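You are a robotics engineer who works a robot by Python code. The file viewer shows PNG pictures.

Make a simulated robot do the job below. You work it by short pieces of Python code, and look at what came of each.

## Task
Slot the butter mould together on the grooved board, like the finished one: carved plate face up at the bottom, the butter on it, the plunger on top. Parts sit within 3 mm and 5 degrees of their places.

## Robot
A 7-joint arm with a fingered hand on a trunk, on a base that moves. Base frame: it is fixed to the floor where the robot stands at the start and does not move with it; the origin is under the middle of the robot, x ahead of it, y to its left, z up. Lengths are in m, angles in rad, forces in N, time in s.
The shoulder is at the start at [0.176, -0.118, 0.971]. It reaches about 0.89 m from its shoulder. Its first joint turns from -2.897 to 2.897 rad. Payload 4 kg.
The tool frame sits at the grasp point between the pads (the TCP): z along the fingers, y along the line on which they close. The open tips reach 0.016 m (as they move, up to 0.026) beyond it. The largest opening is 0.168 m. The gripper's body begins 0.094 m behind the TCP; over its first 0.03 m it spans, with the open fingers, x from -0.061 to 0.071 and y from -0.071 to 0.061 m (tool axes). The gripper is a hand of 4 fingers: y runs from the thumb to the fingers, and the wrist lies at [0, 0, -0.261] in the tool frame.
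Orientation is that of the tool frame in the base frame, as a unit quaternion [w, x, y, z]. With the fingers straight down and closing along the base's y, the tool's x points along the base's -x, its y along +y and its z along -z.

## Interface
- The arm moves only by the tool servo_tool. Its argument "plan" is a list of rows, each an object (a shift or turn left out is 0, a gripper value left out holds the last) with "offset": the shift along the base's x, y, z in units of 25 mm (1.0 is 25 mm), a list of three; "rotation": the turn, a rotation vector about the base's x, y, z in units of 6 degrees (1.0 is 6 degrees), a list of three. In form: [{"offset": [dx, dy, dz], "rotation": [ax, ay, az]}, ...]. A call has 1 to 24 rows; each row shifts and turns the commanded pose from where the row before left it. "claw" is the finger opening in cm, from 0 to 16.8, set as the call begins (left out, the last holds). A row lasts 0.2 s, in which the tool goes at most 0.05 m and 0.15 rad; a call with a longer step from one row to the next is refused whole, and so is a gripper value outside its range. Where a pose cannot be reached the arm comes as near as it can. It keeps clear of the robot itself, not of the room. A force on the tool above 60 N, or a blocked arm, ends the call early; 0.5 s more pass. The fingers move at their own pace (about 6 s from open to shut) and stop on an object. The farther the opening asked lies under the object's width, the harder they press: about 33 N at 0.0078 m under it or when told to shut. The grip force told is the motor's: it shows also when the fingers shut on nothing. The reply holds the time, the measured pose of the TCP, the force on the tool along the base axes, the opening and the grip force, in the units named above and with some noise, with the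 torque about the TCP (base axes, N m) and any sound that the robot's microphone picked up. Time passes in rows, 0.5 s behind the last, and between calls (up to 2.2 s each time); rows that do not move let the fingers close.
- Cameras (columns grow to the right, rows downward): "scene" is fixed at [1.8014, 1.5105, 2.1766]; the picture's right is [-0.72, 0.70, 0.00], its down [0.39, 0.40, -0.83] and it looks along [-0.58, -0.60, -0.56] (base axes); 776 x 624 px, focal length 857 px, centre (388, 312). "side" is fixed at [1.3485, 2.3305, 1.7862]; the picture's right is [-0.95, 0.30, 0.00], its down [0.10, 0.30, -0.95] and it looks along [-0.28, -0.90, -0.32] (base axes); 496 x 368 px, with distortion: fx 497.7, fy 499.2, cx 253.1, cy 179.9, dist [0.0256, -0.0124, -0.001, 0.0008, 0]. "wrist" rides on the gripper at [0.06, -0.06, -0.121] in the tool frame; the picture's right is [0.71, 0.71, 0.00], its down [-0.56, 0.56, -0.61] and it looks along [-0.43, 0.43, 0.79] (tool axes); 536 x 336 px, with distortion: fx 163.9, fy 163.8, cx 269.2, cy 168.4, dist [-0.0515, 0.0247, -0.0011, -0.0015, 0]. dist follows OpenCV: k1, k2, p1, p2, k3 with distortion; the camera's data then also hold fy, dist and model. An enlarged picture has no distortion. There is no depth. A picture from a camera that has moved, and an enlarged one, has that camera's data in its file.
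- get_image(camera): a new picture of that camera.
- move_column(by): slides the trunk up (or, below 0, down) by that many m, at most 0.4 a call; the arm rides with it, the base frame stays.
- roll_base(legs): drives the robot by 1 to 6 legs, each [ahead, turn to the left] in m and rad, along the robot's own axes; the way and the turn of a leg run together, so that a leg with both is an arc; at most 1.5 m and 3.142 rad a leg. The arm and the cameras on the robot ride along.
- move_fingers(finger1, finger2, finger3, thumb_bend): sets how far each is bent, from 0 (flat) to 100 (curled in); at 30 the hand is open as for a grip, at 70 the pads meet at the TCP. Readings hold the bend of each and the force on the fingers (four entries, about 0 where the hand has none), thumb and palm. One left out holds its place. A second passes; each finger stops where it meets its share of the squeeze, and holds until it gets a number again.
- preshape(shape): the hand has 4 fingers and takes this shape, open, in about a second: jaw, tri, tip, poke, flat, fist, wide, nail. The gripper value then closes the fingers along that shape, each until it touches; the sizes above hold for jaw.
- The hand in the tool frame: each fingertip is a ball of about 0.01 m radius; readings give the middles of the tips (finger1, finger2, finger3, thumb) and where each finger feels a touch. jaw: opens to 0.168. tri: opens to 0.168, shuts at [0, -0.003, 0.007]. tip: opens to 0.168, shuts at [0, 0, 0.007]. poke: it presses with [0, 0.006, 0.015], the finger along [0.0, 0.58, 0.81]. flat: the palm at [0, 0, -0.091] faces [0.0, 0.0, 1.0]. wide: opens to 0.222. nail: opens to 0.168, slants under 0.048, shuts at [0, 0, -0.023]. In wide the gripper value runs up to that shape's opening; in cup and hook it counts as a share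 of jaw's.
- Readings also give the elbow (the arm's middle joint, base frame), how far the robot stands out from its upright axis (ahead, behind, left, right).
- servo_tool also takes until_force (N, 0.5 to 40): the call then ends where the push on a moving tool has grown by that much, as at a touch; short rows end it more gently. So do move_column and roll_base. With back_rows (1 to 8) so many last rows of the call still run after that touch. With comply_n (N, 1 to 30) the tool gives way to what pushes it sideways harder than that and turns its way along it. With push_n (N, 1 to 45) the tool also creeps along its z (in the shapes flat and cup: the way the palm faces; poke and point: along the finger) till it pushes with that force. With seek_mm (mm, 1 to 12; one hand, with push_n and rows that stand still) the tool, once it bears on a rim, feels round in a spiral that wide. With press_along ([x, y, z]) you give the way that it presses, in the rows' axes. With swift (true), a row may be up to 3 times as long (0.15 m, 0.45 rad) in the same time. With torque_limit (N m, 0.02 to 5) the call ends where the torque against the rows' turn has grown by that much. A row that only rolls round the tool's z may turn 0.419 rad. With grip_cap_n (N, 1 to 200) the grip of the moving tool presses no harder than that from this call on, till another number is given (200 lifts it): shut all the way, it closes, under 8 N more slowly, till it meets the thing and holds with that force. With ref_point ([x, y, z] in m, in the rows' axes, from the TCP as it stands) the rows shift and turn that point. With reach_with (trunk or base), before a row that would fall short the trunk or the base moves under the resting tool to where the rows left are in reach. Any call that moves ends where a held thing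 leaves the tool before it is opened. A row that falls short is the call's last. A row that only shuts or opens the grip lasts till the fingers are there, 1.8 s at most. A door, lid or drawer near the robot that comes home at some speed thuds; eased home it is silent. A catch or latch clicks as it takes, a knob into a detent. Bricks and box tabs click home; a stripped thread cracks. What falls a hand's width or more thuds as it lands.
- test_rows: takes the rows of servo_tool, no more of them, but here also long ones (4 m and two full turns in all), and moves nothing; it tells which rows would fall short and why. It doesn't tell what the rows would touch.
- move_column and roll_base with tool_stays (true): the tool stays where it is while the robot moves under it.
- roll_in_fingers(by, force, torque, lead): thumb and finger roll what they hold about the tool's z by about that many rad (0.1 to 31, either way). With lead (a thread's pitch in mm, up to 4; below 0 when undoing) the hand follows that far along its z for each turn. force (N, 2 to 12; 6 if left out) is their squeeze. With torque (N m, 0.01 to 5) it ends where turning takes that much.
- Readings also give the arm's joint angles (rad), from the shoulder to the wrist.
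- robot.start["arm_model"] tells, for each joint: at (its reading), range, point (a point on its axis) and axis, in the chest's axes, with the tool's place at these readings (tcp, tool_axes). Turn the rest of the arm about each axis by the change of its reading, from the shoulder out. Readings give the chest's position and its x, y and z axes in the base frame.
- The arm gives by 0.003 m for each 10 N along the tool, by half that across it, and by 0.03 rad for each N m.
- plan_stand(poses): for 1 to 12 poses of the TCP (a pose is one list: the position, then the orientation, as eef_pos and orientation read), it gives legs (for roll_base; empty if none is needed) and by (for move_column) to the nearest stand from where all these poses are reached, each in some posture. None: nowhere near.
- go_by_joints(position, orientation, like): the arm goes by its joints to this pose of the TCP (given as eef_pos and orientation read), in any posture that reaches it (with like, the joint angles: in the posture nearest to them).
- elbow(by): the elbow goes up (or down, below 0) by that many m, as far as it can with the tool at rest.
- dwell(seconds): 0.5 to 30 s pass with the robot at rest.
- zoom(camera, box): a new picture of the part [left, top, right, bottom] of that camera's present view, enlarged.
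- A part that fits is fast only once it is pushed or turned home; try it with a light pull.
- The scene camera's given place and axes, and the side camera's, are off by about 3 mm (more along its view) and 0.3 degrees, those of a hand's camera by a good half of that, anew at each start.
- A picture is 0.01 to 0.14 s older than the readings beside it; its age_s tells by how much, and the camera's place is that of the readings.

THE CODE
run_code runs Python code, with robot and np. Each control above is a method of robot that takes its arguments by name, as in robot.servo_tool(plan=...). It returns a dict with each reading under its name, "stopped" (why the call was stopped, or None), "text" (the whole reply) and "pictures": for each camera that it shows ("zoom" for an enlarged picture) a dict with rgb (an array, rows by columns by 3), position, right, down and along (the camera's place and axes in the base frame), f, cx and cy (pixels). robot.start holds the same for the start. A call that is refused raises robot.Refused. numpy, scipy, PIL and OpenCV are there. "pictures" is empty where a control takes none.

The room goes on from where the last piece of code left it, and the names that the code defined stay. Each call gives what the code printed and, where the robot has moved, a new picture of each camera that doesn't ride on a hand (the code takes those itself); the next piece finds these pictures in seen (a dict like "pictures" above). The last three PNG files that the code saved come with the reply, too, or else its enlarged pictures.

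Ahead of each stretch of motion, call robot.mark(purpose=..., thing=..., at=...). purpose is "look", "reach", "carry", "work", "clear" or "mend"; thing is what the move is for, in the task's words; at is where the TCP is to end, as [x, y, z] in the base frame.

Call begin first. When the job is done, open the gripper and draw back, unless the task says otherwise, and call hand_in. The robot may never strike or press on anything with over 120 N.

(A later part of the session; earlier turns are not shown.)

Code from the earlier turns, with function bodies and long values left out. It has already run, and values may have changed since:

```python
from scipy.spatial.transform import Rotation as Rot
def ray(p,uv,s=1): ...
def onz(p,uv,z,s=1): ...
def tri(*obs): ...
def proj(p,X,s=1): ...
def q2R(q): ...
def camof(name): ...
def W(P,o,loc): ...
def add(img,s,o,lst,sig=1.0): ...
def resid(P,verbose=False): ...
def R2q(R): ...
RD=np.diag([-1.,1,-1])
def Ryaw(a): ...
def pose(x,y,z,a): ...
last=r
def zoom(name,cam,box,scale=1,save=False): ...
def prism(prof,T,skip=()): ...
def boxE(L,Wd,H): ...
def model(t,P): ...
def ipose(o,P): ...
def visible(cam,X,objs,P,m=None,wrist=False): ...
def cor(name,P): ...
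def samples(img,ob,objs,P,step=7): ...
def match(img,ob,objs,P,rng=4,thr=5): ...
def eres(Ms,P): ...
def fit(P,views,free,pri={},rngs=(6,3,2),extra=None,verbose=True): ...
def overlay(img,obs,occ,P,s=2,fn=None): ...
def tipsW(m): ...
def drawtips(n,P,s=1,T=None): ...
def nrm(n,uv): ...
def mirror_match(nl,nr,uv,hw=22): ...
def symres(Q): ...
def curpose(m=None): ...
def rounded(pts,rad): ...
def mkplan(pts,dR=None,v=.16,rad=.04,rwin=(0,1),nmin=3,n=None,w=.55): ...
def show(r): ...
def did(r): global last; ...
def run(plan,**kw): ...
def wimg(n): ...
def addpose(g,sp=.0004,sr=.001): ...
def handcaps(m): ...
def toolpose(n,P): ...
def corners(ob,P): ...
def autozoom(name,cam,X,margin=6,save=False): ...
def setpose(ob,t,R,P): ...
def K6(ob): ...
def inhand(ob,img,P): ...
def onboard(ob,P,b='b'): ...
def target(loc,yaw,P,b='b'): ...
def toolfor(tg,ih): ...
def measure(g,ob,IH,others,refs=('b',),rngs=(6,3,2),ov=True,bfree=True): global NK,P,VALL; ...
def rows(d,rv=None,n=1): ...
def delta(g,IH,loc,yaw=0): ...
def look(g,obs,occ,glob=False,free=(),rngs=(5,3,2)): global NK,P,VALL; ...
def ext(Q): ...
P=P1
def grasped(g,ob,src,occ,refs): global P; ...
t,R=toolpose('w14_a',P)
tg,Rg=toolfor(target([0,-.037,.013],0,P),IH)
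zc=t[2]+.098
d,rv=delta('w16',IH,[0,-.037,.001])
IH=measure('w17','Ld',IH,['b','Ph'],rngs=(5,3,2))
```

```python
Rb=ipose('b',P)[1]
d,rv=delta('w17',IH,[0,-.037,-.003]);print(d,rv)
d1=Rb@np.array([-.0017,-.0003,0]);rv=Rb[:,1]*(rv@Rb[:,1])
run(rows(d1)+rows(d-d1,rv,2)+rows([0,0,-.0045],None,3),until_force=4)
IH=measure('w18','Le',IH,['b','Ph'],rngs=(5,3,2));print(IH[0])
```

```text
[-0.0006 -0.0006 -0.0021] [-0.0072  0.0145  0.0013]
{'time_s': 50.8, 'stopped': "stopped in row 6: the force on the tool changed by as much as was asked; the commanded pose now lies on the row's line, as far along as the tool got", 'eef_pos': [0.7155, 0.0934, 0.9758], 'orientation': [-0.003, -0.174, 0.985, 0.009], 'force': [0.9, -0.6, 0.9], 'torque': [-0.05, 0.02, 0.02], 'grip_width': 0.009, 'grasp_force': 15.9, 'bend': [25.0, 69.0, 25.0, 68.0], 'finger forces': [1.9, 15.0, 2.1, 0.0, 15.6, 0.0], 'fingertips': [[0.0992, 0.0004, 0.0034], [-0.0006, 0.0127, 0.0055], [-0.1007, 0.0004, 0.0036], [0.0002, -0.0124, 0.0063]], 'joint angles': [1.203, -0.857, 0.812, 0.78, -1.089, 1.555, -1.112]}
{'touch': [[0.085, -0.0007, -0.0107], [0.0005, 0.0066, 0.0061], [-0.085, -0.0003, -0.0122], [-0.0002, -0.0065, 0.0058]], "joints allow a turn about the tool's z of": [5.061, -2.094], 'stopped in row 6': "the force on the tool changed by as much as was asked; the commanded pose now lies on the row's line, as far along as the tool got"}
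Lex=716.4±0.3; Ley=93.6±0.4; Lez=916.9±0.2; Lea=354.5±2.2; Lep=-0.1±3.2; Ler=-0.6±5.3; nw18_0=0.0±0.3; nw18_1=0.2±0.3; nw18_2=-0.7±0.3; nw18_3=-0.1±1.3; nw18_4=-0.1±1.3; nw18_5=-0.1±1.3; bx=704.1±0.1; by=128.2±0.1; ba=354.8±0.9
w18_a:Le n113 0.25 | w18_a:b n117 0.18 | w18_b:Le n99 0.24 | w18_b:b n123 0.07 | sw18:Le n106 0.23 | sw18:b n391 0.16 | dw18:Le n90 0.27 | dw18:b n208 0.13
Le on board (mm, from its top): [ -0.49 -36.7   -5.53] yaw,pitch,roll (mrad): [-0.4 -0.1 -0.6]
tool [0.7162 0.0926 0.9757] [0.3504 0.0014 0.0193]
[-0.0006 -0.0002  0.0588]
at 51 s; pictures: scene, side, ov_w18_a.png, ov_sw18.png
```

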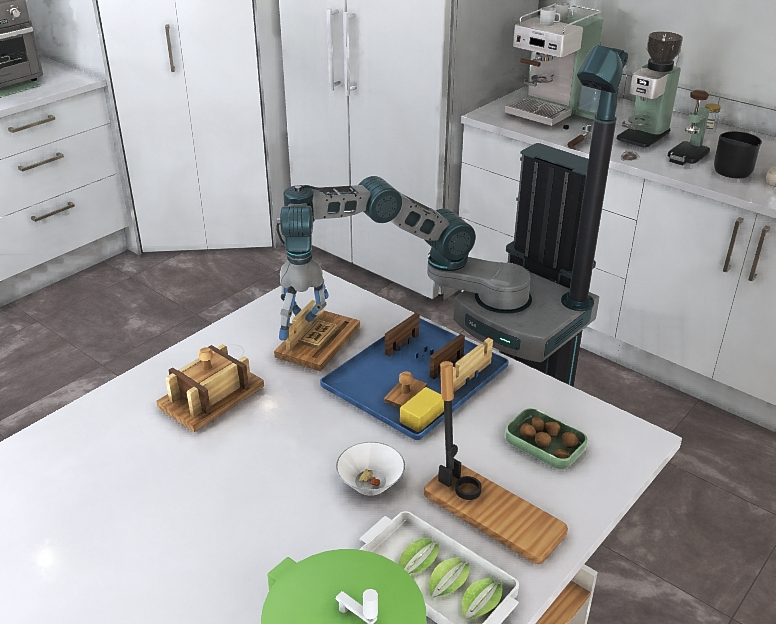

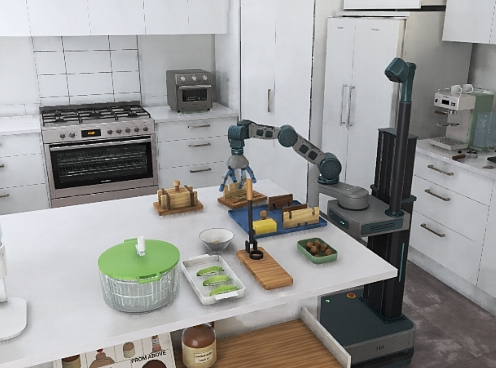

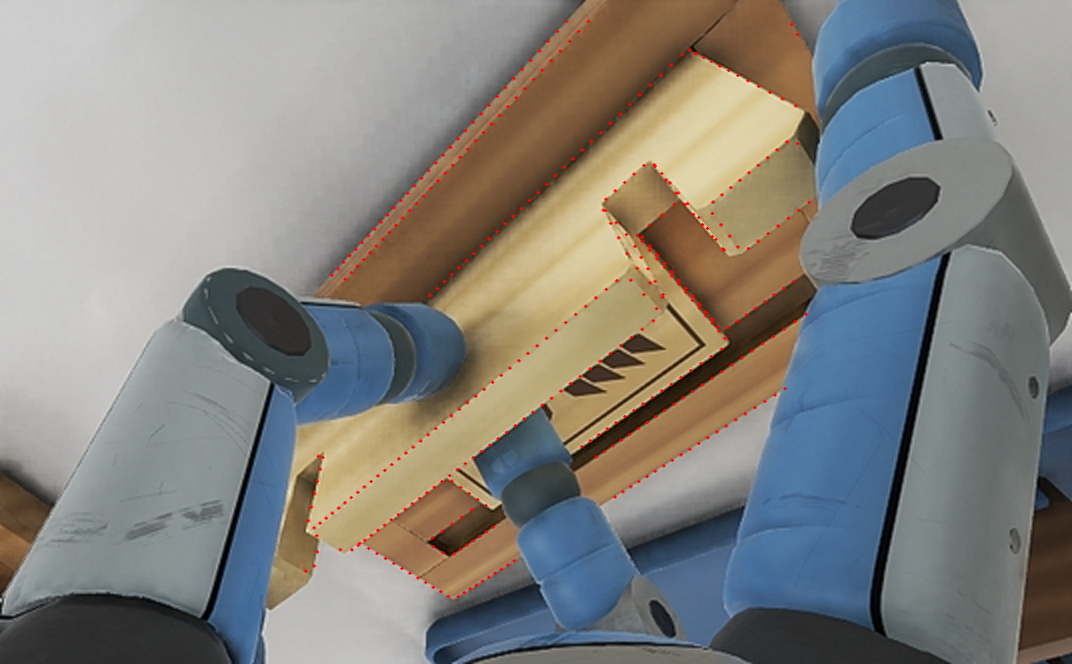

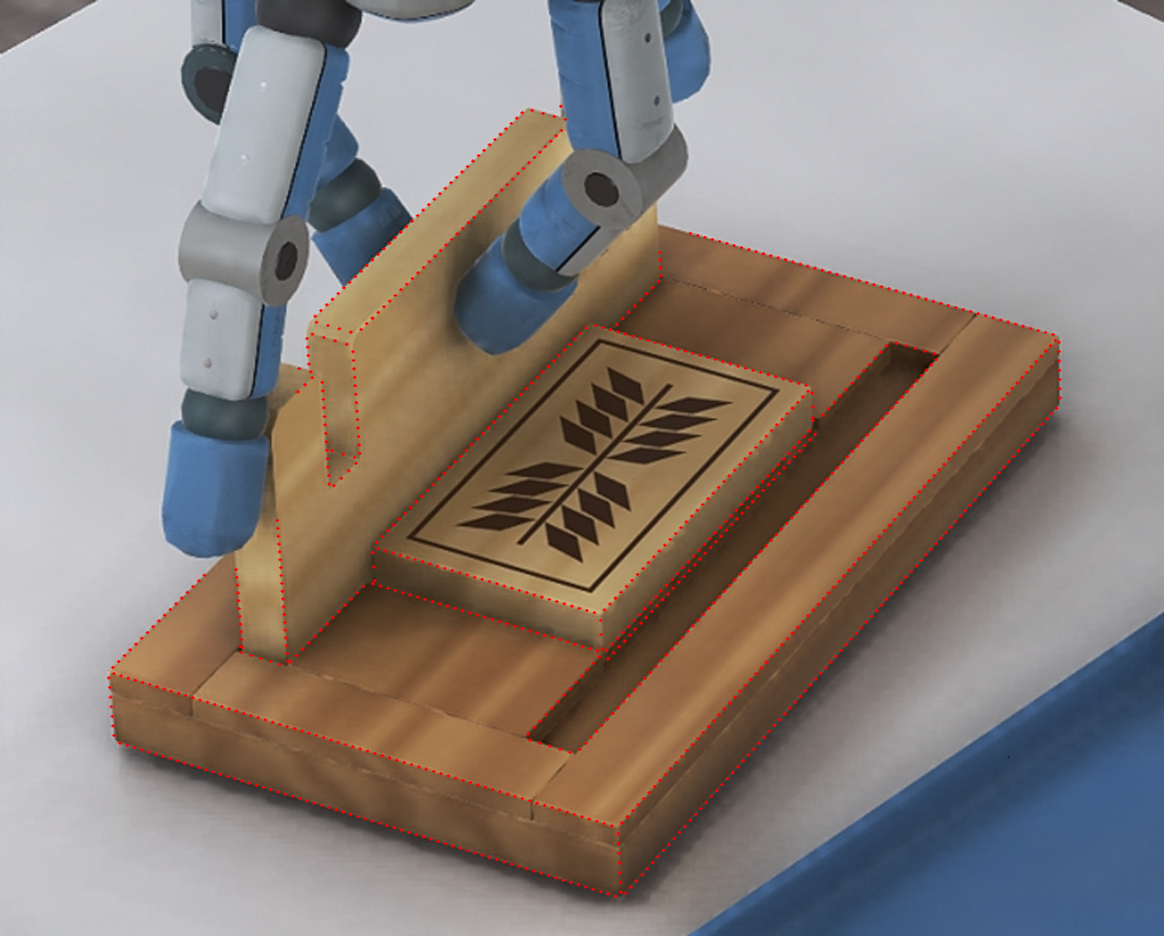

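```python
t,R=toolpose('w18_a',P)
robot.mark(purpose='clear',thing='first long wall',at=t.tolist())
run(rows([0,0,0]),claw=2.6)
if max(last['finger forces'])<.4 and last['grip_width']>.022:
    gL=np.array([P['L2x'],P['L2y'],.9655]);Rg=Ryaw(P['L2a'])
    robot.mark(purpose='reach',thing='second long wall',at=gL.tolist())
    hv=gL+[0,0,.036]
    run(mkplan([t,[t[0],t[1],1.05],[hv[0],hv[1],1.045],hv],Rg@R.T,rad=[.04,.04],v=.21,rwin=(.12,.9)))
    A=['b','Le','L2','D1','D2','K','B']
    t,R=look('w19',['L2','D2'],A)
    print(R.T@(ipose('L2',P)[0]-t))
    overlay('w19_a',A,A,P)
    autozoom('s19b','scene',np.r_[corners('Le',P),corners('b',P)]);overlay('s19b',['Le','b','Ph'],['Le','b','Ph'],P,1.5)
```

```text
{'time_s': 52.0, 'stopped': None, 'eef_pos': [0.7155, 0.0936, 0.9756], 'orientation': [-0.002, -0.174, 0.985, 0.01], 'force': [0.1, 0.0, 0.1], 'torque': [-0.02, 0.01, -0.01], 'grip_width': 0.0262, 'grasp_force': 0.0, 'bend': [7.0, 64.0, 7.0, 64.0], 'finger forces': [0.1, 0.0, 0.0, 0.1, 0.0, 0.0], 'fingertips': [[0.1216, 0.0006, -0.0096], [0.0003, 0.0215, 0.0059], [-0.1217, 0.0, -0.0115], [-0.0004, -0.0236, 0.0066]], 'joint angles': [1.204, -0.859, 0.812, 0.78, -1.091, 1.553, -1.112]}
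{'mean force': [0.25, -0.03, 0.71], "joints allow a turn about the tool's z of": [5.061, -2.094]}
{'time_s': 55.9, 'stopped': None, 'eef_pos': [0.5448, 0.4912, 1.0022], 'orientation': [0.0, -0.049, 0.999, -0.001], 'force': [-0.7, -0.7, -0.8], 'torque': [0.02, 0.01, -0.02], 'grip_width': 0.0262, 'grasp_force': 0.0, 'bend': [5.0, 64.0, 5.0, 64.0], 'finger forces': [0.1, 0.1, 0.0, 0.0, 0.0, 0.0], 'fingertips': [[0.1236, -0.0005, -0.012], [0.0003, 0.0215, 0.0059], [-0.1236, 0.0005, -0.0119], [-0.0004, -0.0236, 0.0066]], 'joint angles': [1.321, -1.981, 0.709, 0.86, -0.848, 1.574, -0.096]}
{"joints allow a turn about the tool's z of": [5.061, -3.491]}
nw19_0=0.2±0.2; nw19_1=-0.3±0.2; nw19_2=-0.2±0.2; nw19_3=-0.4±0.9; nw19_4=-0.2±0.9; nw19_5=-0.2±0.9
w19_a:L2 n140 0.19 | w19_a:D2 n44 0.00 | w19_b:L2 n90 0.21 | w19_b:D2 n66 0.01 | sw19:L2 n158 0.25 | sw19:D2 n87 0.25
tool [0.5448 0.4909 1.0021] [ 0.0966 -0.0021 -0.0014] eef [0.5448, 0.4912, 1.0022]
[ 0.0014 -0.0001  0.0969]
at 56 s; pictures: scene, side, ov_w19_a.png, ov_s19b.png
```

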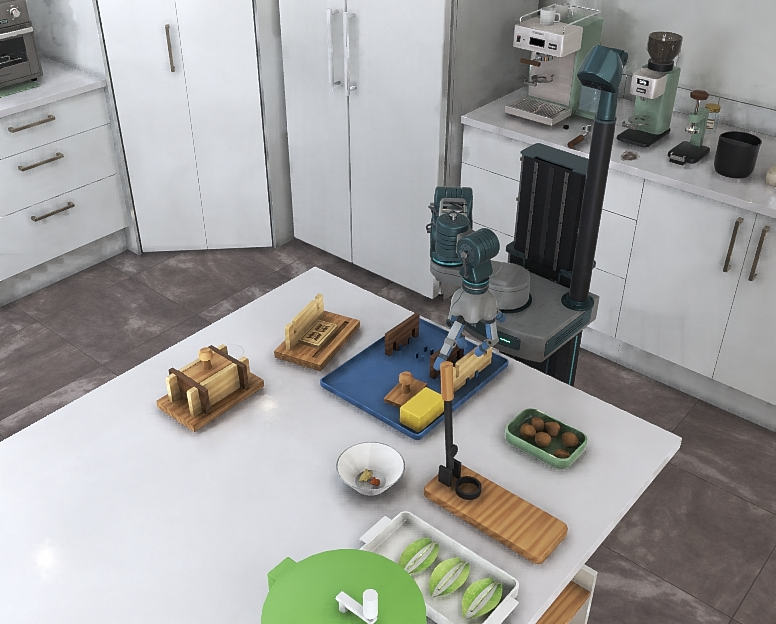

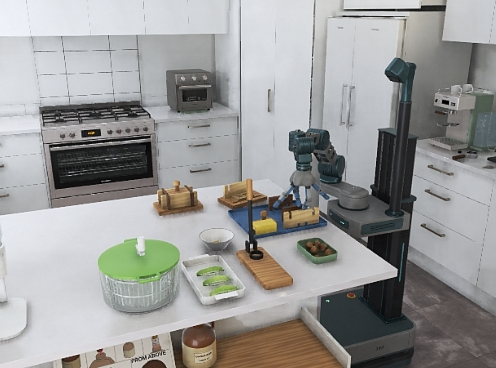

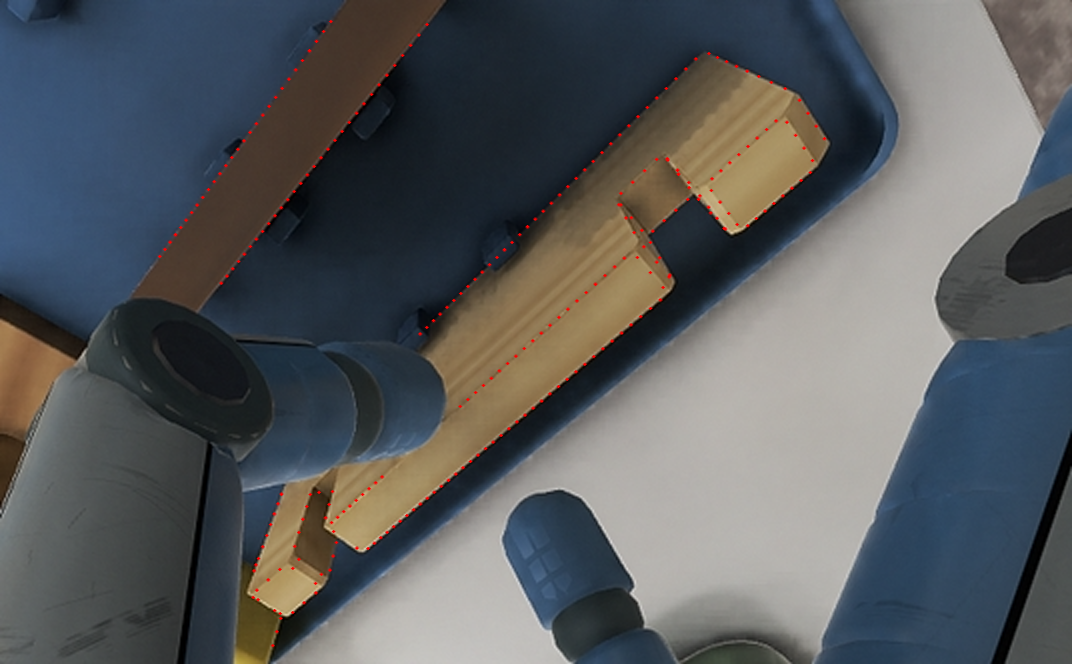

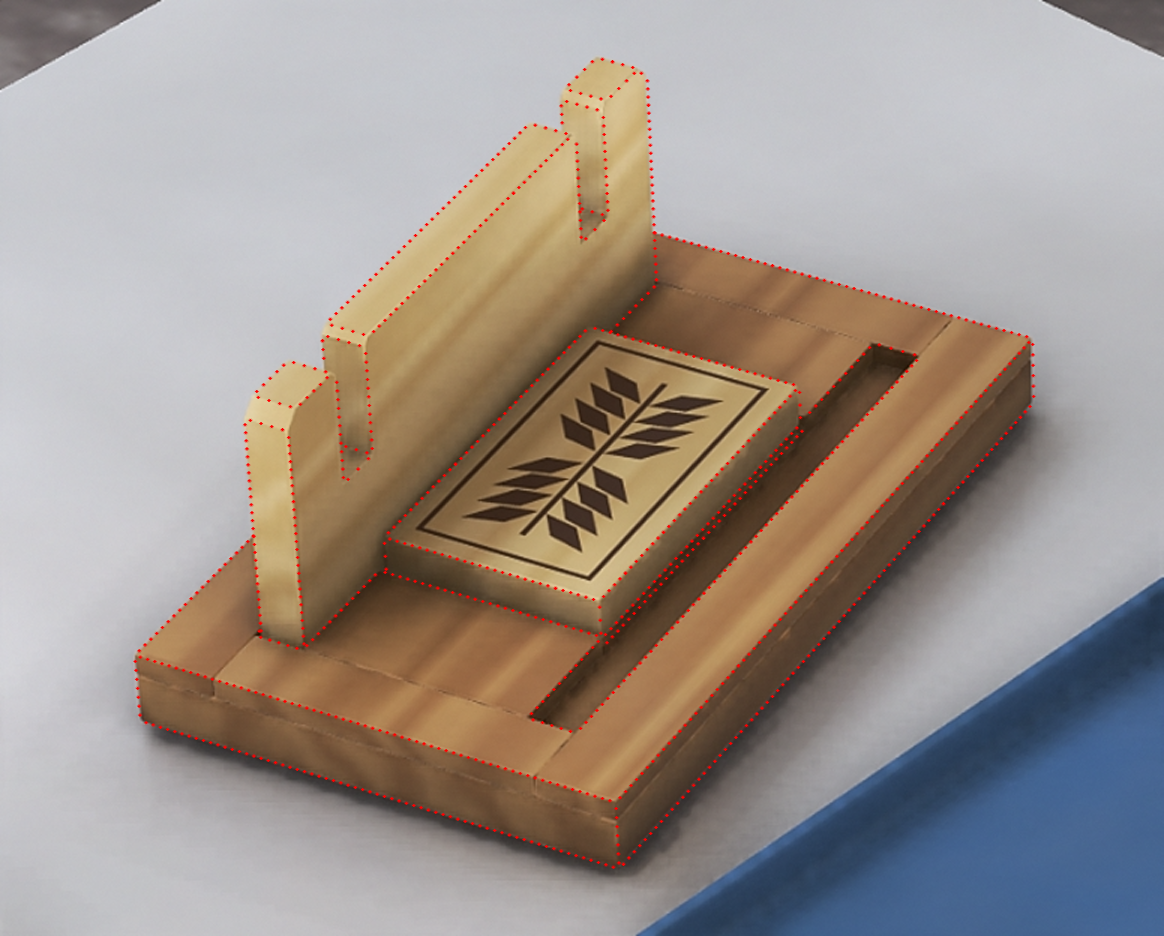

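```python
t,R=toolpose('w19_a',P)
g2=np.array([t[0]-.0006,t[1]-.0001,.9655])
run(mkplan([t,g2],None,v=.08))
t,R=look('w20',['L2','D2'],A)
off=R.T@(ipose('L2',P)[0]+[0,0,.053]-t);print('wall in tool',off)
assert abs(off[1])<.0013
run(rows([0,0,0]),claw=0)
IH=grasped('w21','Lf','L2',['D2'],['D2'])
assert last['grasp_force']>10
t,R=toolpose('w21_a',P)
tg,Rg=toolfor(target([-.0004,.037,.0125],0,P),IH)
zc=t[2]+.098
plan=mkplan([t,[t[0],t[1],zc],[tg[0],tg[1],zc],tg],Rg@R.T,v=.18,rad=[.03,.05],rwin=(.22,.85))
tx=robot.test_rows(plan=plan)['text'];print(tx)
assert tx.startswith('every row')
robot.mark(purpose='carry',thing='second long wall',at=(tg-[0,0,.018]).tolist())
run(plan)
IH=measure('w22','Lg',IH,['b','Ph','Le'],refs=('b','Le','Ph'),rngs=(9,4,2));print(IH[0]);onboard('Le',P)
```

```text
{'time_s': 56.9, 'stopped': None, 'eef_pos': [0.5444, 0.4912, 0.9638], 'orientation': [0.0, -0.049, 0.999, -0.001], 'force': [-1.0, -0.5, 0.1], 'torque': [0.01, -0.02, 0.01], 'grip_width': 0.0262, 'grasp_force': 0.1, 'bend': [5.0, 64.0, 5.0, 64.0], 'finger forces': [0.0, 0.0, 0.0, 0.0, 0.0, 0.1], 'fingertips': [[0.1236, -0.0005, -0.012], [0.0003, 0.0215, 0.0059], [-0.1236, 0.0005, -0.0119], [-0.0004, -0.0236, 0.0066]], 'joint angles': [1.487, -2.112, 0.885, 0.686, -0.93, 1.574, -0.051]}
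{"joints allow a turn about the tool's z of": [4.014, -3.491]}
nw20_0=0.2±0.2; nw20_1=0.5±0.1; nw20_2=-0.3±0.2; nw20_3=0.0±0.9; nw20_4=-0.2±0.9; nw20_5=0.3±0.9
w20_a:L2 n155 0.23 | w20_a:D2 n33 0.25 | w20_b:L2 n96 0.24 | w20_b:D2 n55 0.01 | sw20:L2 n171 0.25 | sw20:D2 n87 0.25
tool [0.5452 0.4909 0.9649] [ 0.0961 -0.0017 -0.0014] eef [0.5444, 0.4912, 0.9638]
wall in tool [ 0.0016 -0.0003  0.0068]
{'time_s': 58.4, 'stopped': None, 'eef_pos': [0.5445, 0.4921, 0.9639], 'orientation': [0.0, -0.049, 0.999, -0.001], 'force': [-0.2, 1.0, -0.4], 'torque': [0.0, 0.02, 0.01], 'grip_width': 0.0081, 'grasp_force': 16.5, 'bend': [14.0, 68.0, 14.0, 68.0], 'finger forces': [0.1, 14.9, 0.1, 0.1, 14.9, 0.0], 'fingertips': [[0.113, -0.0004, -0.0044], [0.0002, 0.0134, 0.0054], [-0.1132, 0.0001, -0.0042], [0.0004, -0.0116, 0.0068]], 'joint angles': [1.491, -2.114, 0.887, 0.682, -0.932, 1.573, -0.049]}
{'mean force': [-0.02, 0.11, 0.19], 'touch': [None, [0.0004, 0.0062, 0.0061], None, [-0.0002, -0.0044, 0.0061]], "joints allow a turn about the tool's z of": [4.014, -3.491]}
nw21_0=-0.3±0.3; nw21_1=-0.2±0.1; nw21_2=0.3±0.4; nw21_3=-0.1±0.9; nw21_4=0.1±1.0; nw21_5=0.3±0.9; Lfx=543.8±0.3; Lfy=490.0±0.2; Lfz=905.5±0.2; Lfa=99.4±1.7; Lfp=-3.3±2.5; Lfr=-42.1±1.9
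w21_a:Lf n144 0.21 | w21_a:D2 n64 0.24 | w21_b:Lf n90 0.22 | w21_b:D2 n83 0.24 | sw21:Lf n158 0.17 | sw21:D2 n101 0.25
tool [0.5451 0.4911 0.9641] [ 0.0975 -0.0004 -0.0022] eef [0.5445, 0.4921, 0.9639]
in hand [ 0.0015 -0.0008  0.0586] [ 0.0019 -0.0029 -0.0398]
every row is in reach
fingertips at the last pose, as now bent (base frame): [[0.585, 0.123, 0.998], [0.687, 0.175, 0.988], [0.797, 0.202, 0.997], [0.695, 0.152, 0.987]]
{'time_s': 62.6, 'stopped': None, 'eef_pos': [0.6906, 0.1625, 0.9956], 'orientation': [-0.006, -0.176, 0.984, 0.018], 'force': [-0.1, 0.0, -0.6], 'torque': [-0.03, -0.01, -0.01], 'grip_width': 0.0079, 'grasp_force': 15.3, 'bend': [22.0, 68.0, 17.0, 68.0], 'finger forces': [0.7, 14.9, 0.1, 0.1, 14.9, 0.0], 'fingertips': [[0.1036, 0.0004, 0.0029], [0.0002, 0.0134, 0.0054], [-0.1093, 0.0006, -0.0003], [0.0004, -0.0116, 0.0068]], 'joint angles': [1.278, -1.084, 0.693, 0.918, -1.035, 1.536, -1.018]}
{'touch': [[0.0857, 0.0003, -0.011], [0.0007, 0.0065, 0.006], None, [-0.0004, -0.0051, 0.0062]], "joints allow a turn about the tool's z of": [4.887, -2.269]}
Lgx=689.6±0.2; Lgy=163.4±0.2; Lgz=936.0±0.2; Lga=353.8±1.3; Lgp=-17.7±2.2; Lgr=5.7±2.0; nw22_0=-0.5±0.3; nw22_1=-0.9±0.3; nw22_2=-0.7±0.3; nw22_3=-0.9±1.3; nw22_4=0.1±1.2; nw22_5=-0.3±1.1; bx=704.2±0.1; by=128.1±0.1; ba=356.0±1.1; Lex=716.5±0.2; Ley=93.6±0.1; Lea=355.4±1.6; Phx=703.8±0.2; Phy=126.7±0.2; Pha=353.2±3.5
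w22_a:Lg n133 0.19 | w22_a:b n66 0.37 | w22_a:Le n95 0.34 | w22_a:Ph n78 0.35 | w22_b:Lg n101 0.07 | w22_b:b n115 0.24 | w22_b:Le n140 0.36 | w22_b:Ph n83 0.36 | sw22:Lg n180 0.23 | sw22:b n314 0.16 | sw22:Le n125 0.18 | sw22:Ph n14 0.43 | dw22:Lg n146 0.27 | dw22:b n177 0.15 | dw22:Le n55 0.21 | dw22:Ph n18 0.48
Lg on board (mm, from its top): [-1.39 38.14 13.56] yaw,pitch,roll (mrad): [ -2.2 -17.7   5.7]
tool [0.6909 0.1619 0.9947] [0.3532 0.0061 0.0372]
[ 0.0004 -0.0004  0.0587]
Le on board (mm, from its top): [ -0.49 -36.67  -5.53] yaw,pitch,roll (mrad): [-0.6 -0.1 -0.6]
at 63 s; pictures: scene, side, ov_w22_a.png, ov_sw22.png
```

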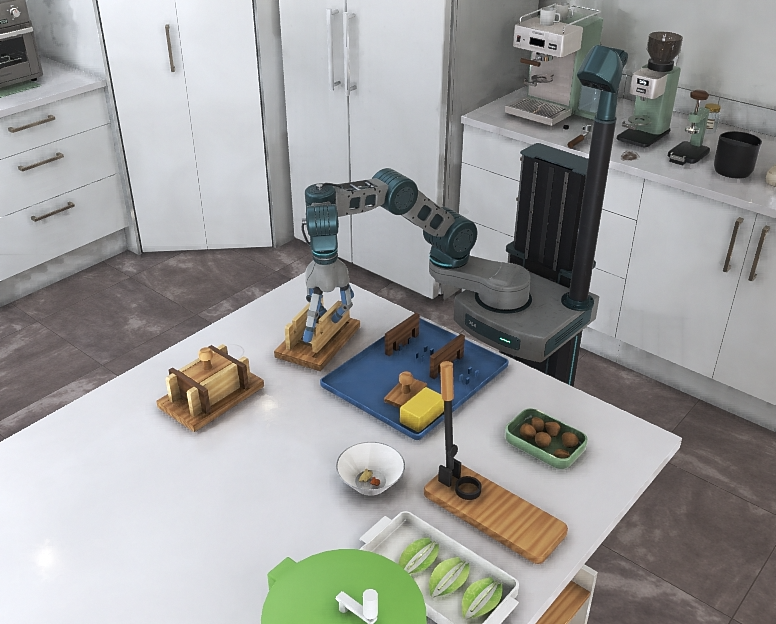

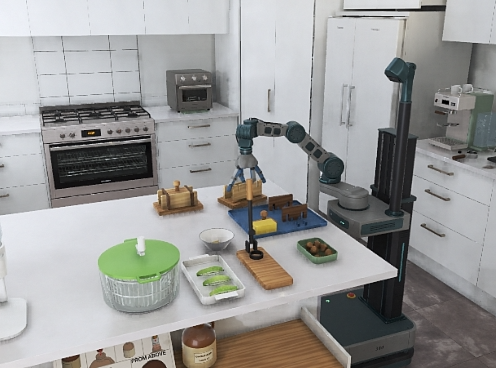

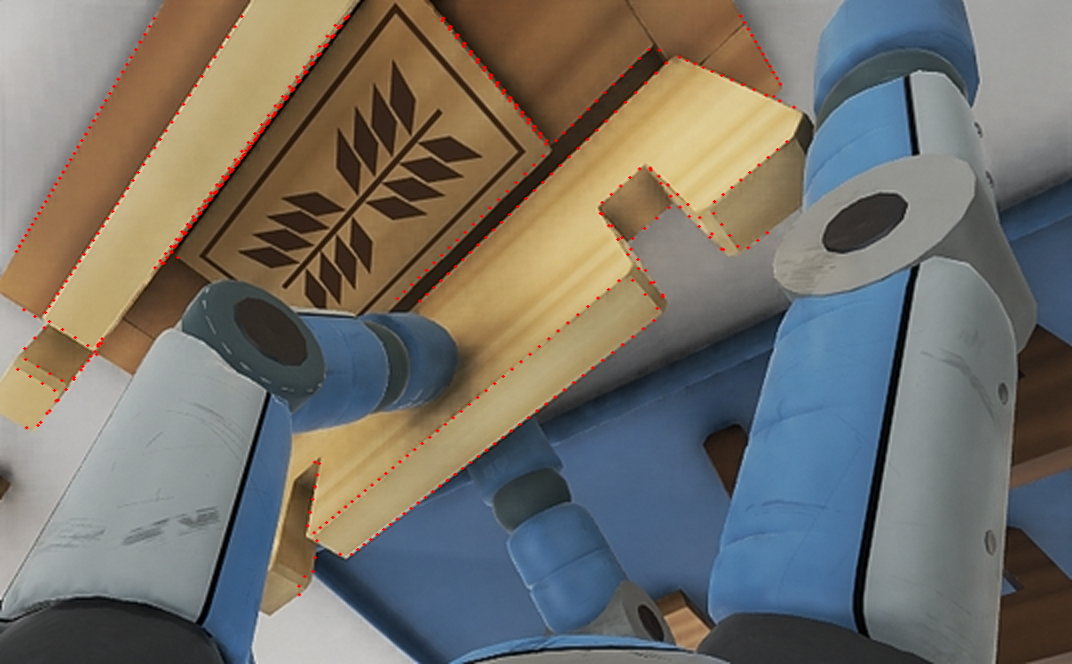

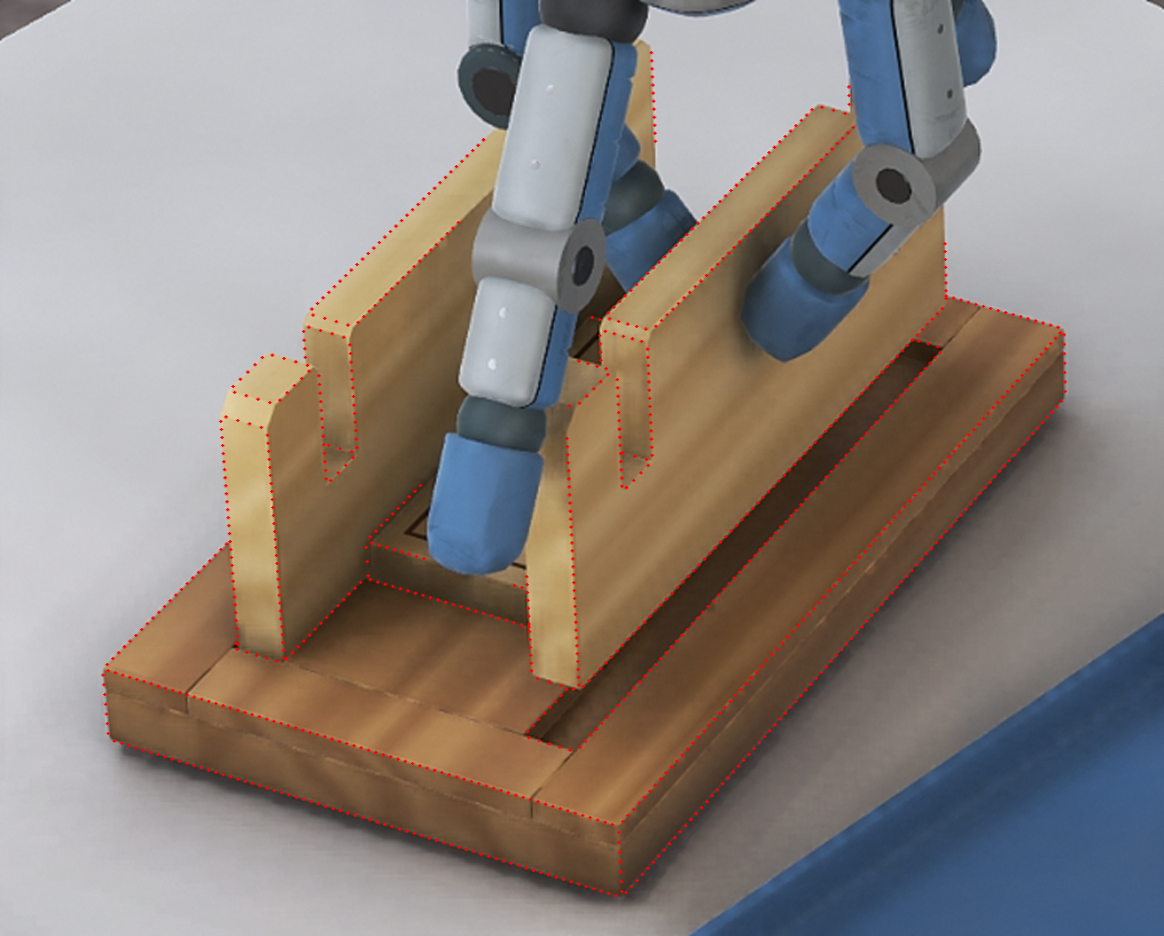

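```python
d,rv=delta('w22',IH,[-.0004,.037,.0025]);print(d,rv)
run(rows([d[0],d[1],-.004],rv*.8,1)+rows([0,0,d[2]+.004],None,3))
IH=measure('w23','Lh',IH,['b','Ph','Le'],refs=('b','Le','Ph'),rngs=(7,3,2));print(IH[0])
```

```text
[ 0.0022 -0.     -0.0111] [-0.0115  0.0146  0.0022]
{'time_s': 63.8, 'stopped': None, 'eef_pos': [0.6937, 0.1623, 0.9813], 'orientation': [-0.01, -0.179, 0.984, 0.016], 'force': [-0.6, 0.0, -0.5], 'torque': [-0.01, 0.02, 0.0], 'grip_width': 0.0078, 'grasp_force': 16.1, 'bend': [22.0, 69.0, 17.0, 68.0], 'finger forces': [0.8, 15.6, 0.0, 0.0, 15.6, 0.0], 'fingertips': [[0.1036, 0.0004, 0.0029], [0.0002, 0.0134, 0.0054], [-0.1093, 0.0006, -0.0003], [0.0004, -0.0116, 0.0068]], 'joint angles': [1.309, -1.124, 0.756, 0.857, -1.047, 1.545, -1.005]}
{'touch': [[0.0859, 0.0005, -0.0111], [-0.0006, 0.0054, 0.0059], None, [0.0003, -0.006, 0.0058]], "joints allow a turn about the tool's z of": [4.887, -2.269]}
Lhx=692.3±0.2; Lhy=162.9±0.2; Lhz=923.6±0.1; Lha=358.3±1.4; Lhp=-11.0±2.1; Lhr=10.3±2.1; nw23_0=0.7±0.3; nw23_1=-0.1±0.2; nw23_2=-0.4±0.3; nw23_3=-1.3±1.3; nw23_4=-1.3±1.4; nw23_5=0.5±1.1; bx=704.2±0.1; by=128.2±0.1; ba=355.5±1.0; Lex=716.5±0.1; Ley=93.6±0.1; Lea=355.4±1.4; Phx=703.7±0.2; Phy=126.6±0.2; Pha=353.4±3.2
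w23_a:Lh n126 0.24 | w23_a:b n57 0.25 | w23_a:Le n101 0.49 | w23_a:Ph n78 0.24 | w23_b:Lh n91 0.24 | w23_b:b n110 0.25 | w23_b:Le n151 0.43 | w23_b:Ph n84 0.24 | sw23:Lh n182 0.18 | sw23:b n328 0.14 | sw23:Le n136 0.25 | sw23:Ph n14 0.43 | dw23:Lh n143 0.24 | dw23:b n157 0.19 | dw23:Le n54 0.25 | dw23:Ph n1 0.38
Lh on board (mm, from its top): [ 0.99 36.72  1.09] yaw,pitch,roll (mrad): [  2.8 -11.   10.3]
tool [0.694  0.1615 0.982 ] [0.3601 0.0134 0.0329]
[ 0.0004 -0.      0.0585]
at 64 s; pictures: scene, side, ov_w23_a.png, ov_sw23.png
```

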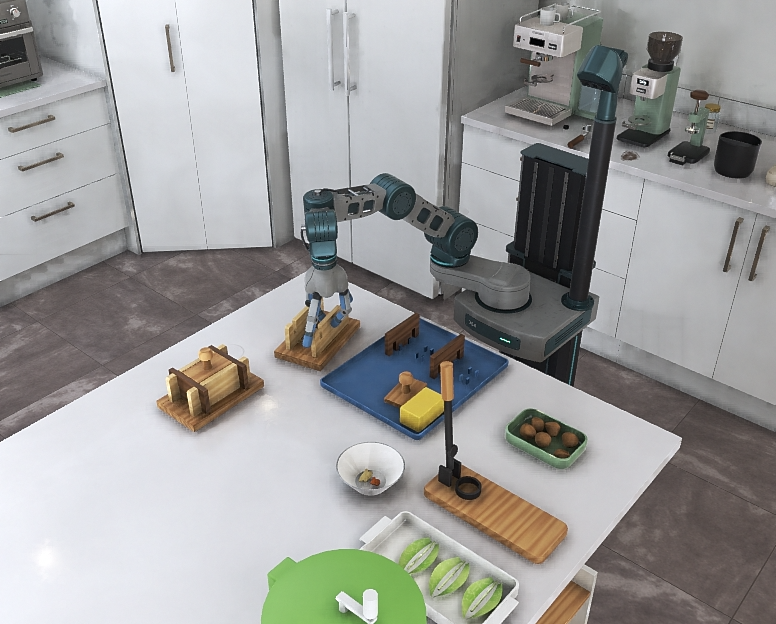

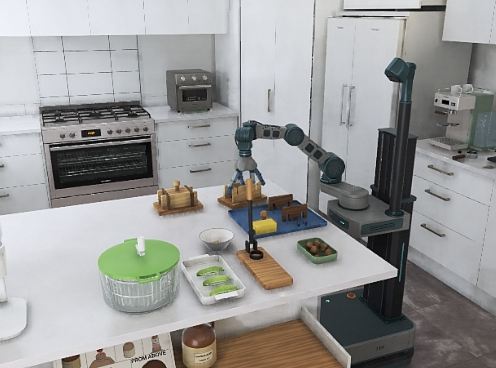

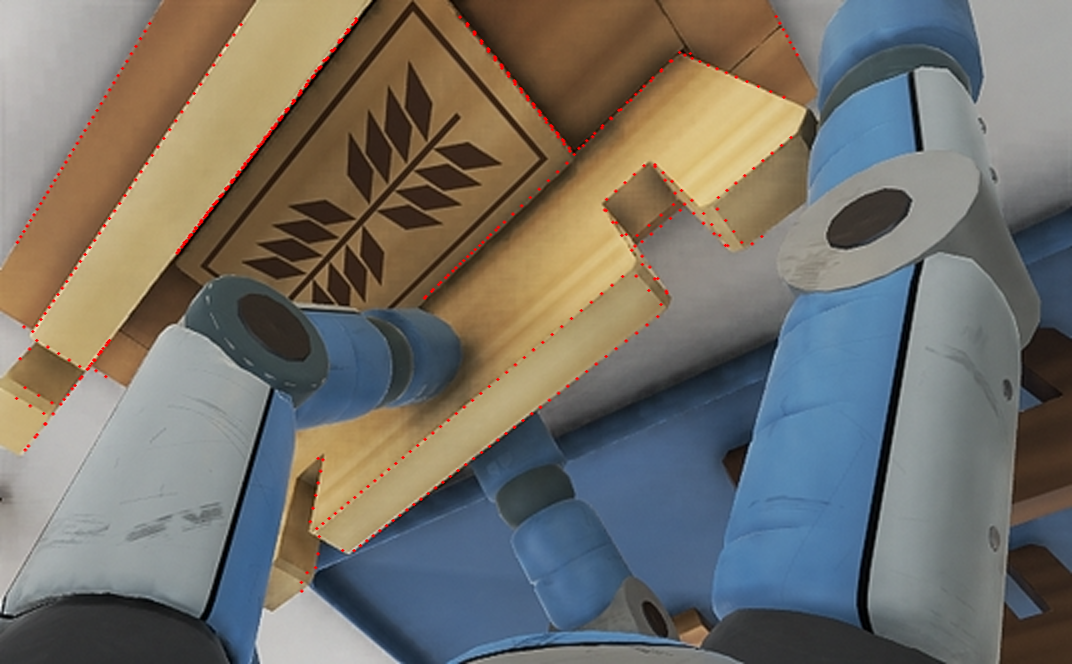

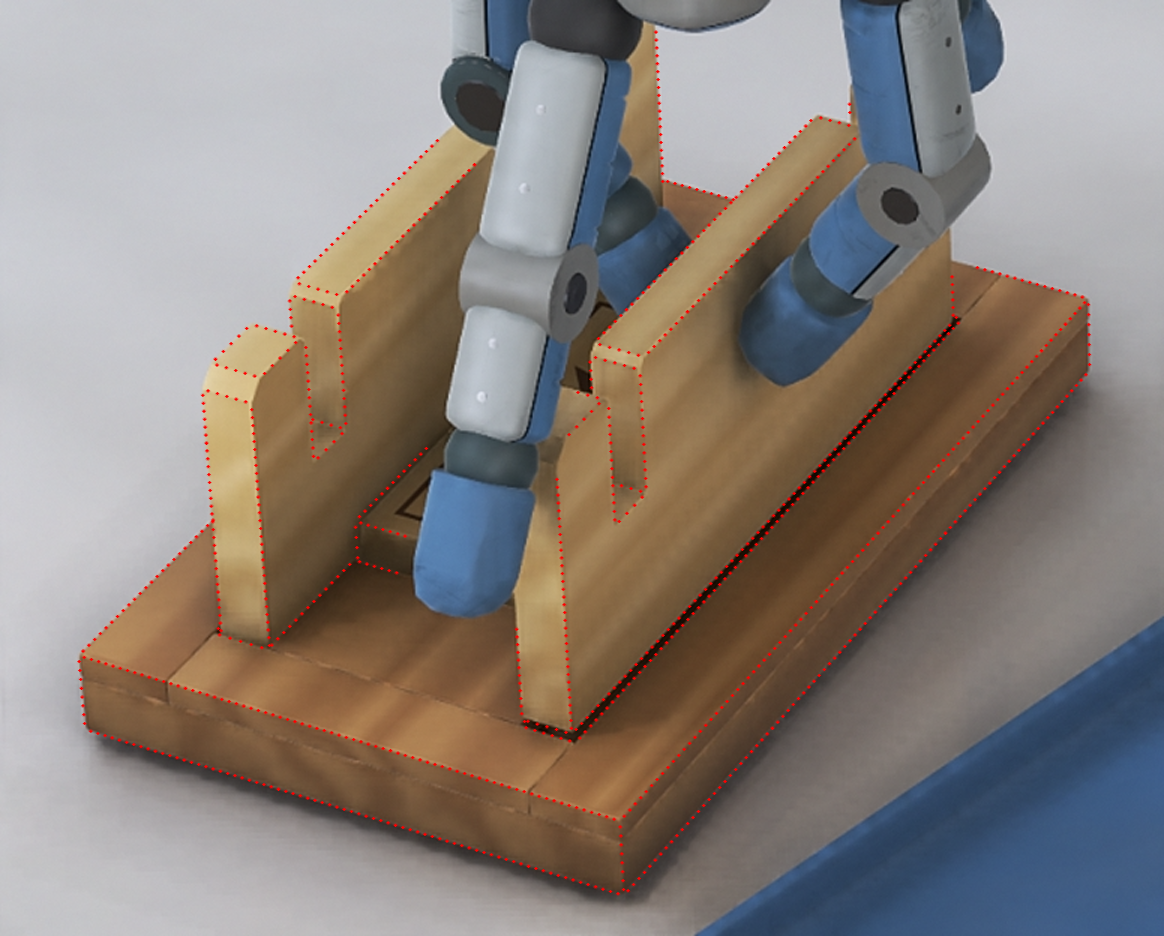

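```python
Rb=ipose('b',P)[1]
d,rv=delta('w23',IH,[-.0004,.037,-.003]);print(d,rv)
d1=Rb@np.array([-.0013,.0003,0]);r1=np.array([0,0,rv[2]])
run(rows(d1,r1)+rows(d-d1,rv-r1,3)+rows([0,0,-.0045],None,3),until_force=4)
IH=measure('w24','Li',IH,['b','Ph','Le'],refs=('b','Le','Ph'),rngs=(7,3,2));print(IH[0])
```

```text
[-0.001   0.0006 -0.0041] [-0.0135  0.0068 -0.0029]
{'time_s': 66.0, 'stopped': "stopped in row 7: the force on the tool changed by as much as was asked; the commanded pose now lies on the row's line, as far along as the tool got", 'eef_pos': [0.6925, 0.1615, 0.9744], 'orientation': [-0.018, -0.176, 0.984, 0.011], 'force': [-0.4, 0.4, 0.4], 'torque': [0.01, 0.02, 0.0], 'grip_width': 0.0085, 'grasp_force': 16.0, 'bend': [23.0, 69.0, 17.0, 68.0], 'finger forces': [0.8, 16.3, 0.0, 0.1, 16.2, 0.1], 'fingertips': [[0.1036, 0.0004, 0.0029], [0.0002, 0.0134, 0.0054], [-0.1093, 0.0006, -0.0003], [0.0004, -0.0116, 0.0068]], 'joint angles': [1.325, -1.15, 0.785, 0.831, -1.047, 1.56, -0.988]}
{'touch': [[0.0869, 0.0, -0.0087], [0.0002, 0.0062, 0.0061], None, [0.0002, -0.0068, 0.0063]], "joints allow a turn about the tool's z of": [4.887, -2.269], 'stopped in row 7': "the force on the tool changed by as much as was asked; the commanded pose now lies on the row's line, as far along as the tool got"}
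Lix=690.8±0.2; Liy=162.9±0.3; Liz=916.8±0.2; Lia=355.0±1.8; Lip=-2.0±2.8; Lir=4.5±5.0; nw24_0=-0.0±0.2; nw24_1=0.9±0.2; nw24_2=-0.4±0.3; nw24_3=-0.6±1.2; nw24_4=-0.6±1.3; nw24_5=0.5±1.1; bx=704.1±0.1; by=128.2±0.1; ba=355.7±1.2; Lex=716.4±0.1; Ley=93.5±0.1; Lea=355.8±1.3; Phx=703.6±0.2; Phy=126.8±0.2; Pha=353.1±3.9
w24_a:Li n111 0.23 | w24_a:b n48 0.25 | w24_a:Le n89 0.31 | w24_a:Ph n56 0.37 | w24_b:Li n84 0.21 | w24_b:b n104 0.25 | w24_b:Le n143 0.29 | w24_b:Ph n56 0.25 | sw24:Li n127 0.23 | sw24:b n340 0.17 | sw24:Le n137 0.24 | sw24:Ph n7 0.58 | dw24:Li n115 0.23 | dw24:b n133 0.17 | dw24:Le n57 0.24 | dw24:Ph n5 0.63
Li on board (mm, from its top): [-0.41 37.18 -5.68] yaw,pitch,roll (mrad): [-0.7 -2.   4.5]
tool [0.693  0.162  0.9752] [0.3549 0.029  0.0262]
[0.     0.     0.0584]
at 66 s; pictures: scene, side, ov_w24_a.png, ov_sw24.png
```

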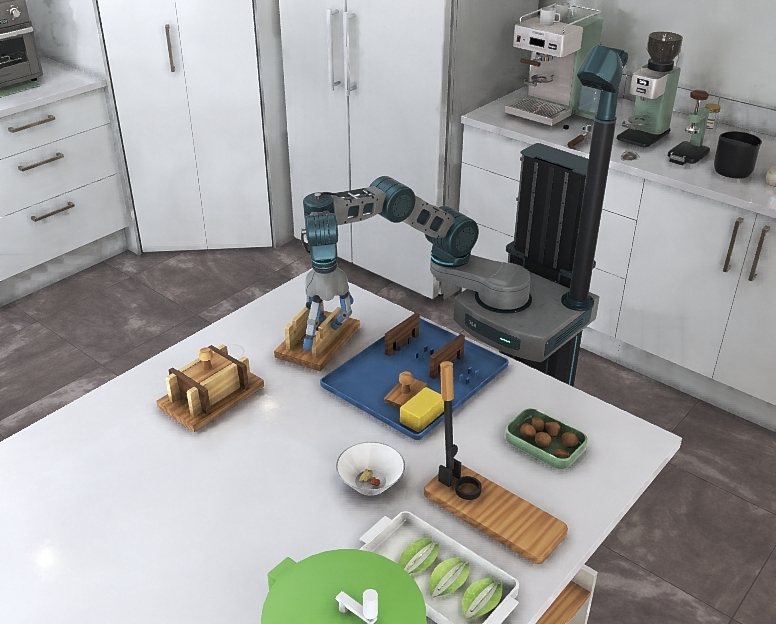

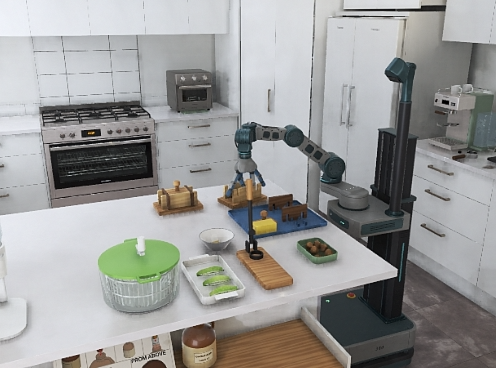

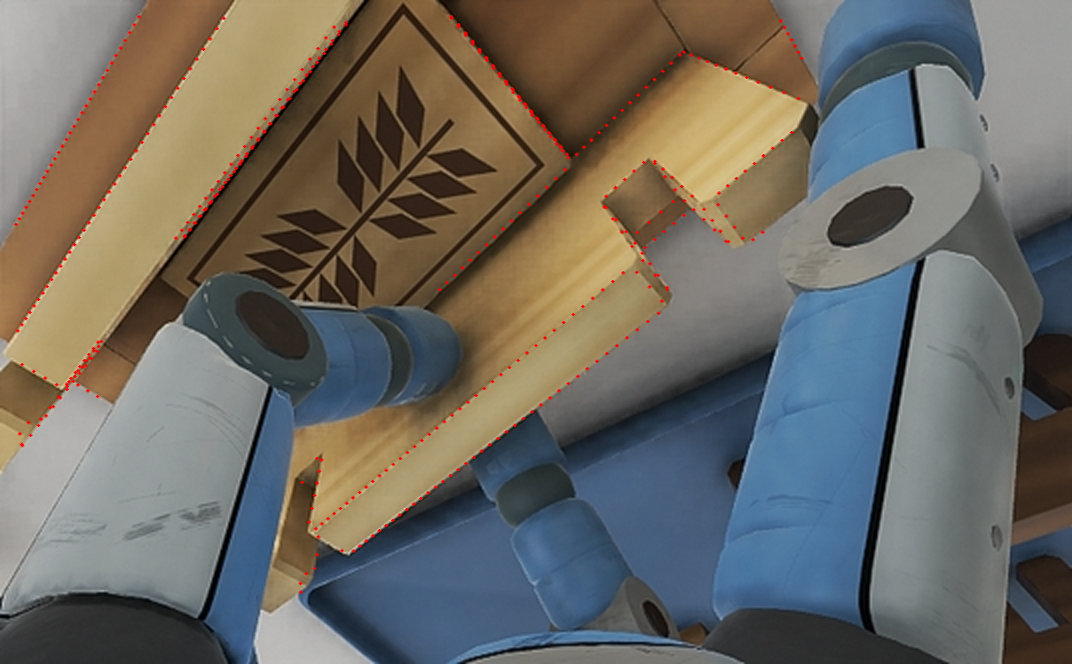

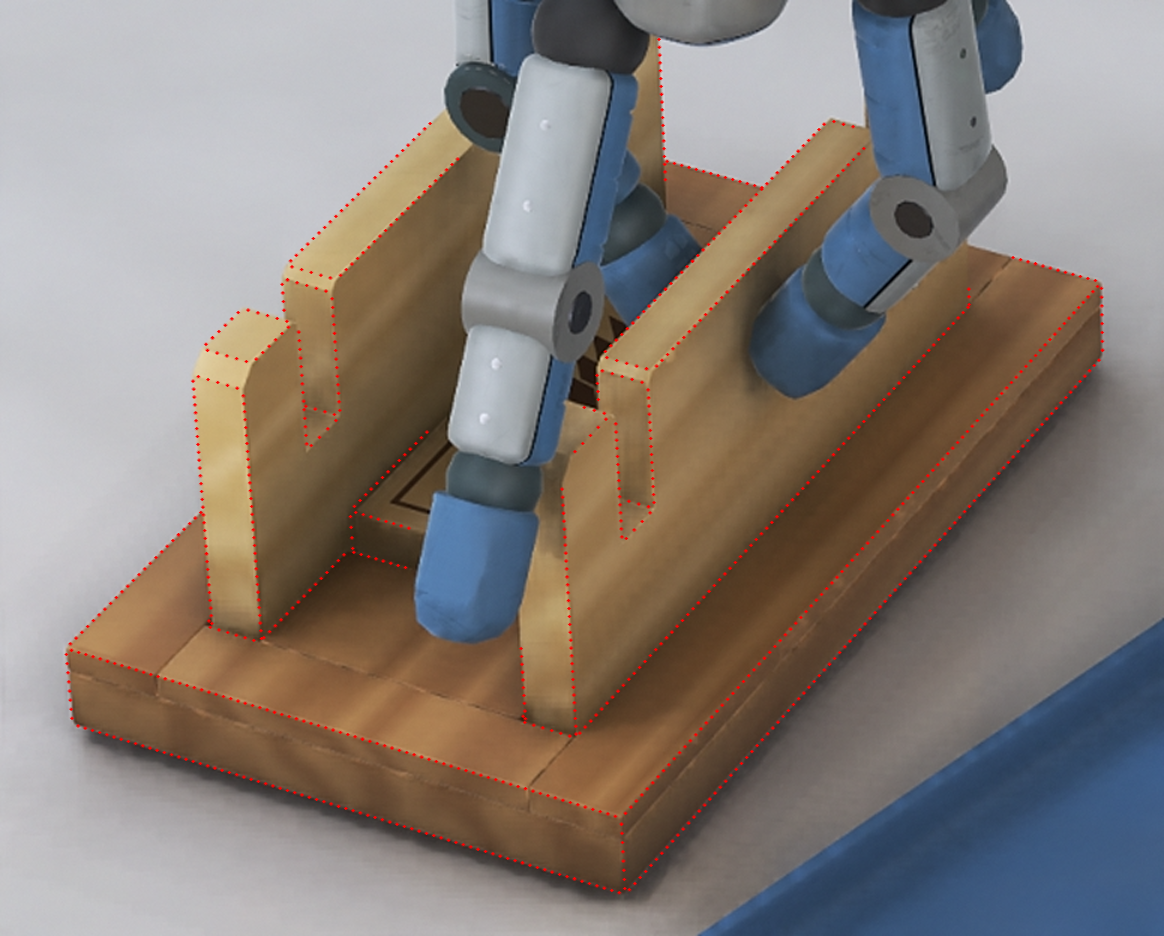

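```python
t,R=toolpose('w24_a',P)
gB=np.array([P['Bx'],P['By'],P['zf']+.031+.007]);Rg=Ryaw(P['Ba']-np.pi/2)
hv=gB+[0,0,.036]
plan=mkplan([t,[t[0],t[1],1.045],[hv[0],hv[1],1.035],hv],Rg@R.T,rad=[.035,.045],v=.2,rwin=(.09,.97),w=.74)
tx=robot.test_rows(plan=plan)['text'];print(len(plan),tx)
assert tx.startswith('every row')
robot.mark(purpose='clear',thing='second long wall',at=t.tolist())
run(rows([0,0,0]),claw=2.6)
assert max(last['finger forces'])<.4 and last['grip_width']>.022
robot.mark(purpose='reach',thing='butter',at=gB.tolist())
run(plan,claw=10.6,grip_cap_n=24)
A=['b','Le','Li','D1','D2','K','B']
t,R=look('w25',['B','K'],A)
print(R.T@(ipose('B',P)[0]-t))
overlay('w25_a',A,A,P);overlay('sw25',A,A,P,1.5)
autozoom('s25b','scene',np.r_[corners('Le',P),corners('b',P)]);overlay('s25b',['Le','Li','b','Ph'],['Le','Li','b','Ph'],P,1.5)
```

```text
24 every row is in reach
fingertips at the last pose, as now bent (base frame): [[0.711, 0.615, 0.976], [0.736, 0.514, 0.973], [0.736, 0.404, 0.979], [0.712, 0.511, 0.973]]
{'time_s': 67.3, 'stopped': None, 'eef_pos': [0.6926, 0.1615, 0.9741], 'orientation': [-0.018, -0.176, 0.984, 0.011], 'force': [-0.7, 0.0, 0.1], 'torque': [-0.01, -0.02, 0.0], 'grip_width': 0.0276, 'grasp_force': 0.1, 'bend': [7.0, 64.0, 7.0, 63.0], 'finger forces': [0.0, 0.0, 0.0, 0.0, 0.1, 0.1], 'fingertips': [[0.1213, -0.0004, -0.0093], [-0.0005, 0.0226, 0.0069], [-0.1214, 0.0004, -0.0106], [0.0, -0.023, 0.0053]], 'joint angles': [1.326, -1.152, 0.785, 0.829, -1.049, 1.559, -0.986]}
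{'mean force': [-0.01, 0.03, 0.65], "joints allow a turn about the tool's z of": [4.887, -2.269]}
{'time_s': 72.4, 'stopped': None, 'eef_pos': [0.7231, 0.5126, 0.9783], 'orientation': [0.001, 0.662, 0.75, -0.001], 'force': [-1.1, 0.2, -0.4], 'torque': [-0.01, -0.04, -0.02], 'grip_width': 0.1057, 'grasp_force': 0.1, 'bend': [4.0, 45.0, 5.0, 45.0], 'finger forces': [0.1, 0.0, 0.0, 0.0, 0.1, 0.0], 'fingertips': [[0.1238, -0.0001, -0.0129], [-0.0004, 0.0613, 0.0069], [-0.124, -0.0006, -0.0124], [-0.0008, -0.0618, 0.0071]], 'joint angles': [0.255, -0.763, 0.499, 1.281, 0.003, 1.363, 0.443]}
{"joints allow a turn about the tool's z of": [2.618, -4.712]}
nw25_0=0.1±0.2; nw25_1=0.3±0.2; nw25_2=-2.2±0.4; nw25_3=0.1±0.9; nw25_4=-0.1±0.9; nw25_5=0.3±0.9
w25_a:B n114 0.48 | w25_a:K n26 0.24 | w25_b:B n69 0.25 | w25_b:K n34 0.25 | sw25:B n129 0.18 | sw25:K n97 0.25
tool [0.7233 0.5115 0.9772] [-1.4464 -0.002  -0.0022] eef [0.7231, 0.5126, 0.9783]
[-0.0002  0.0003  0.072 ]
at 72 s; pictures: scene, side, ov_w25_a.png, ov_sw25.png, ov_s25b.png
```

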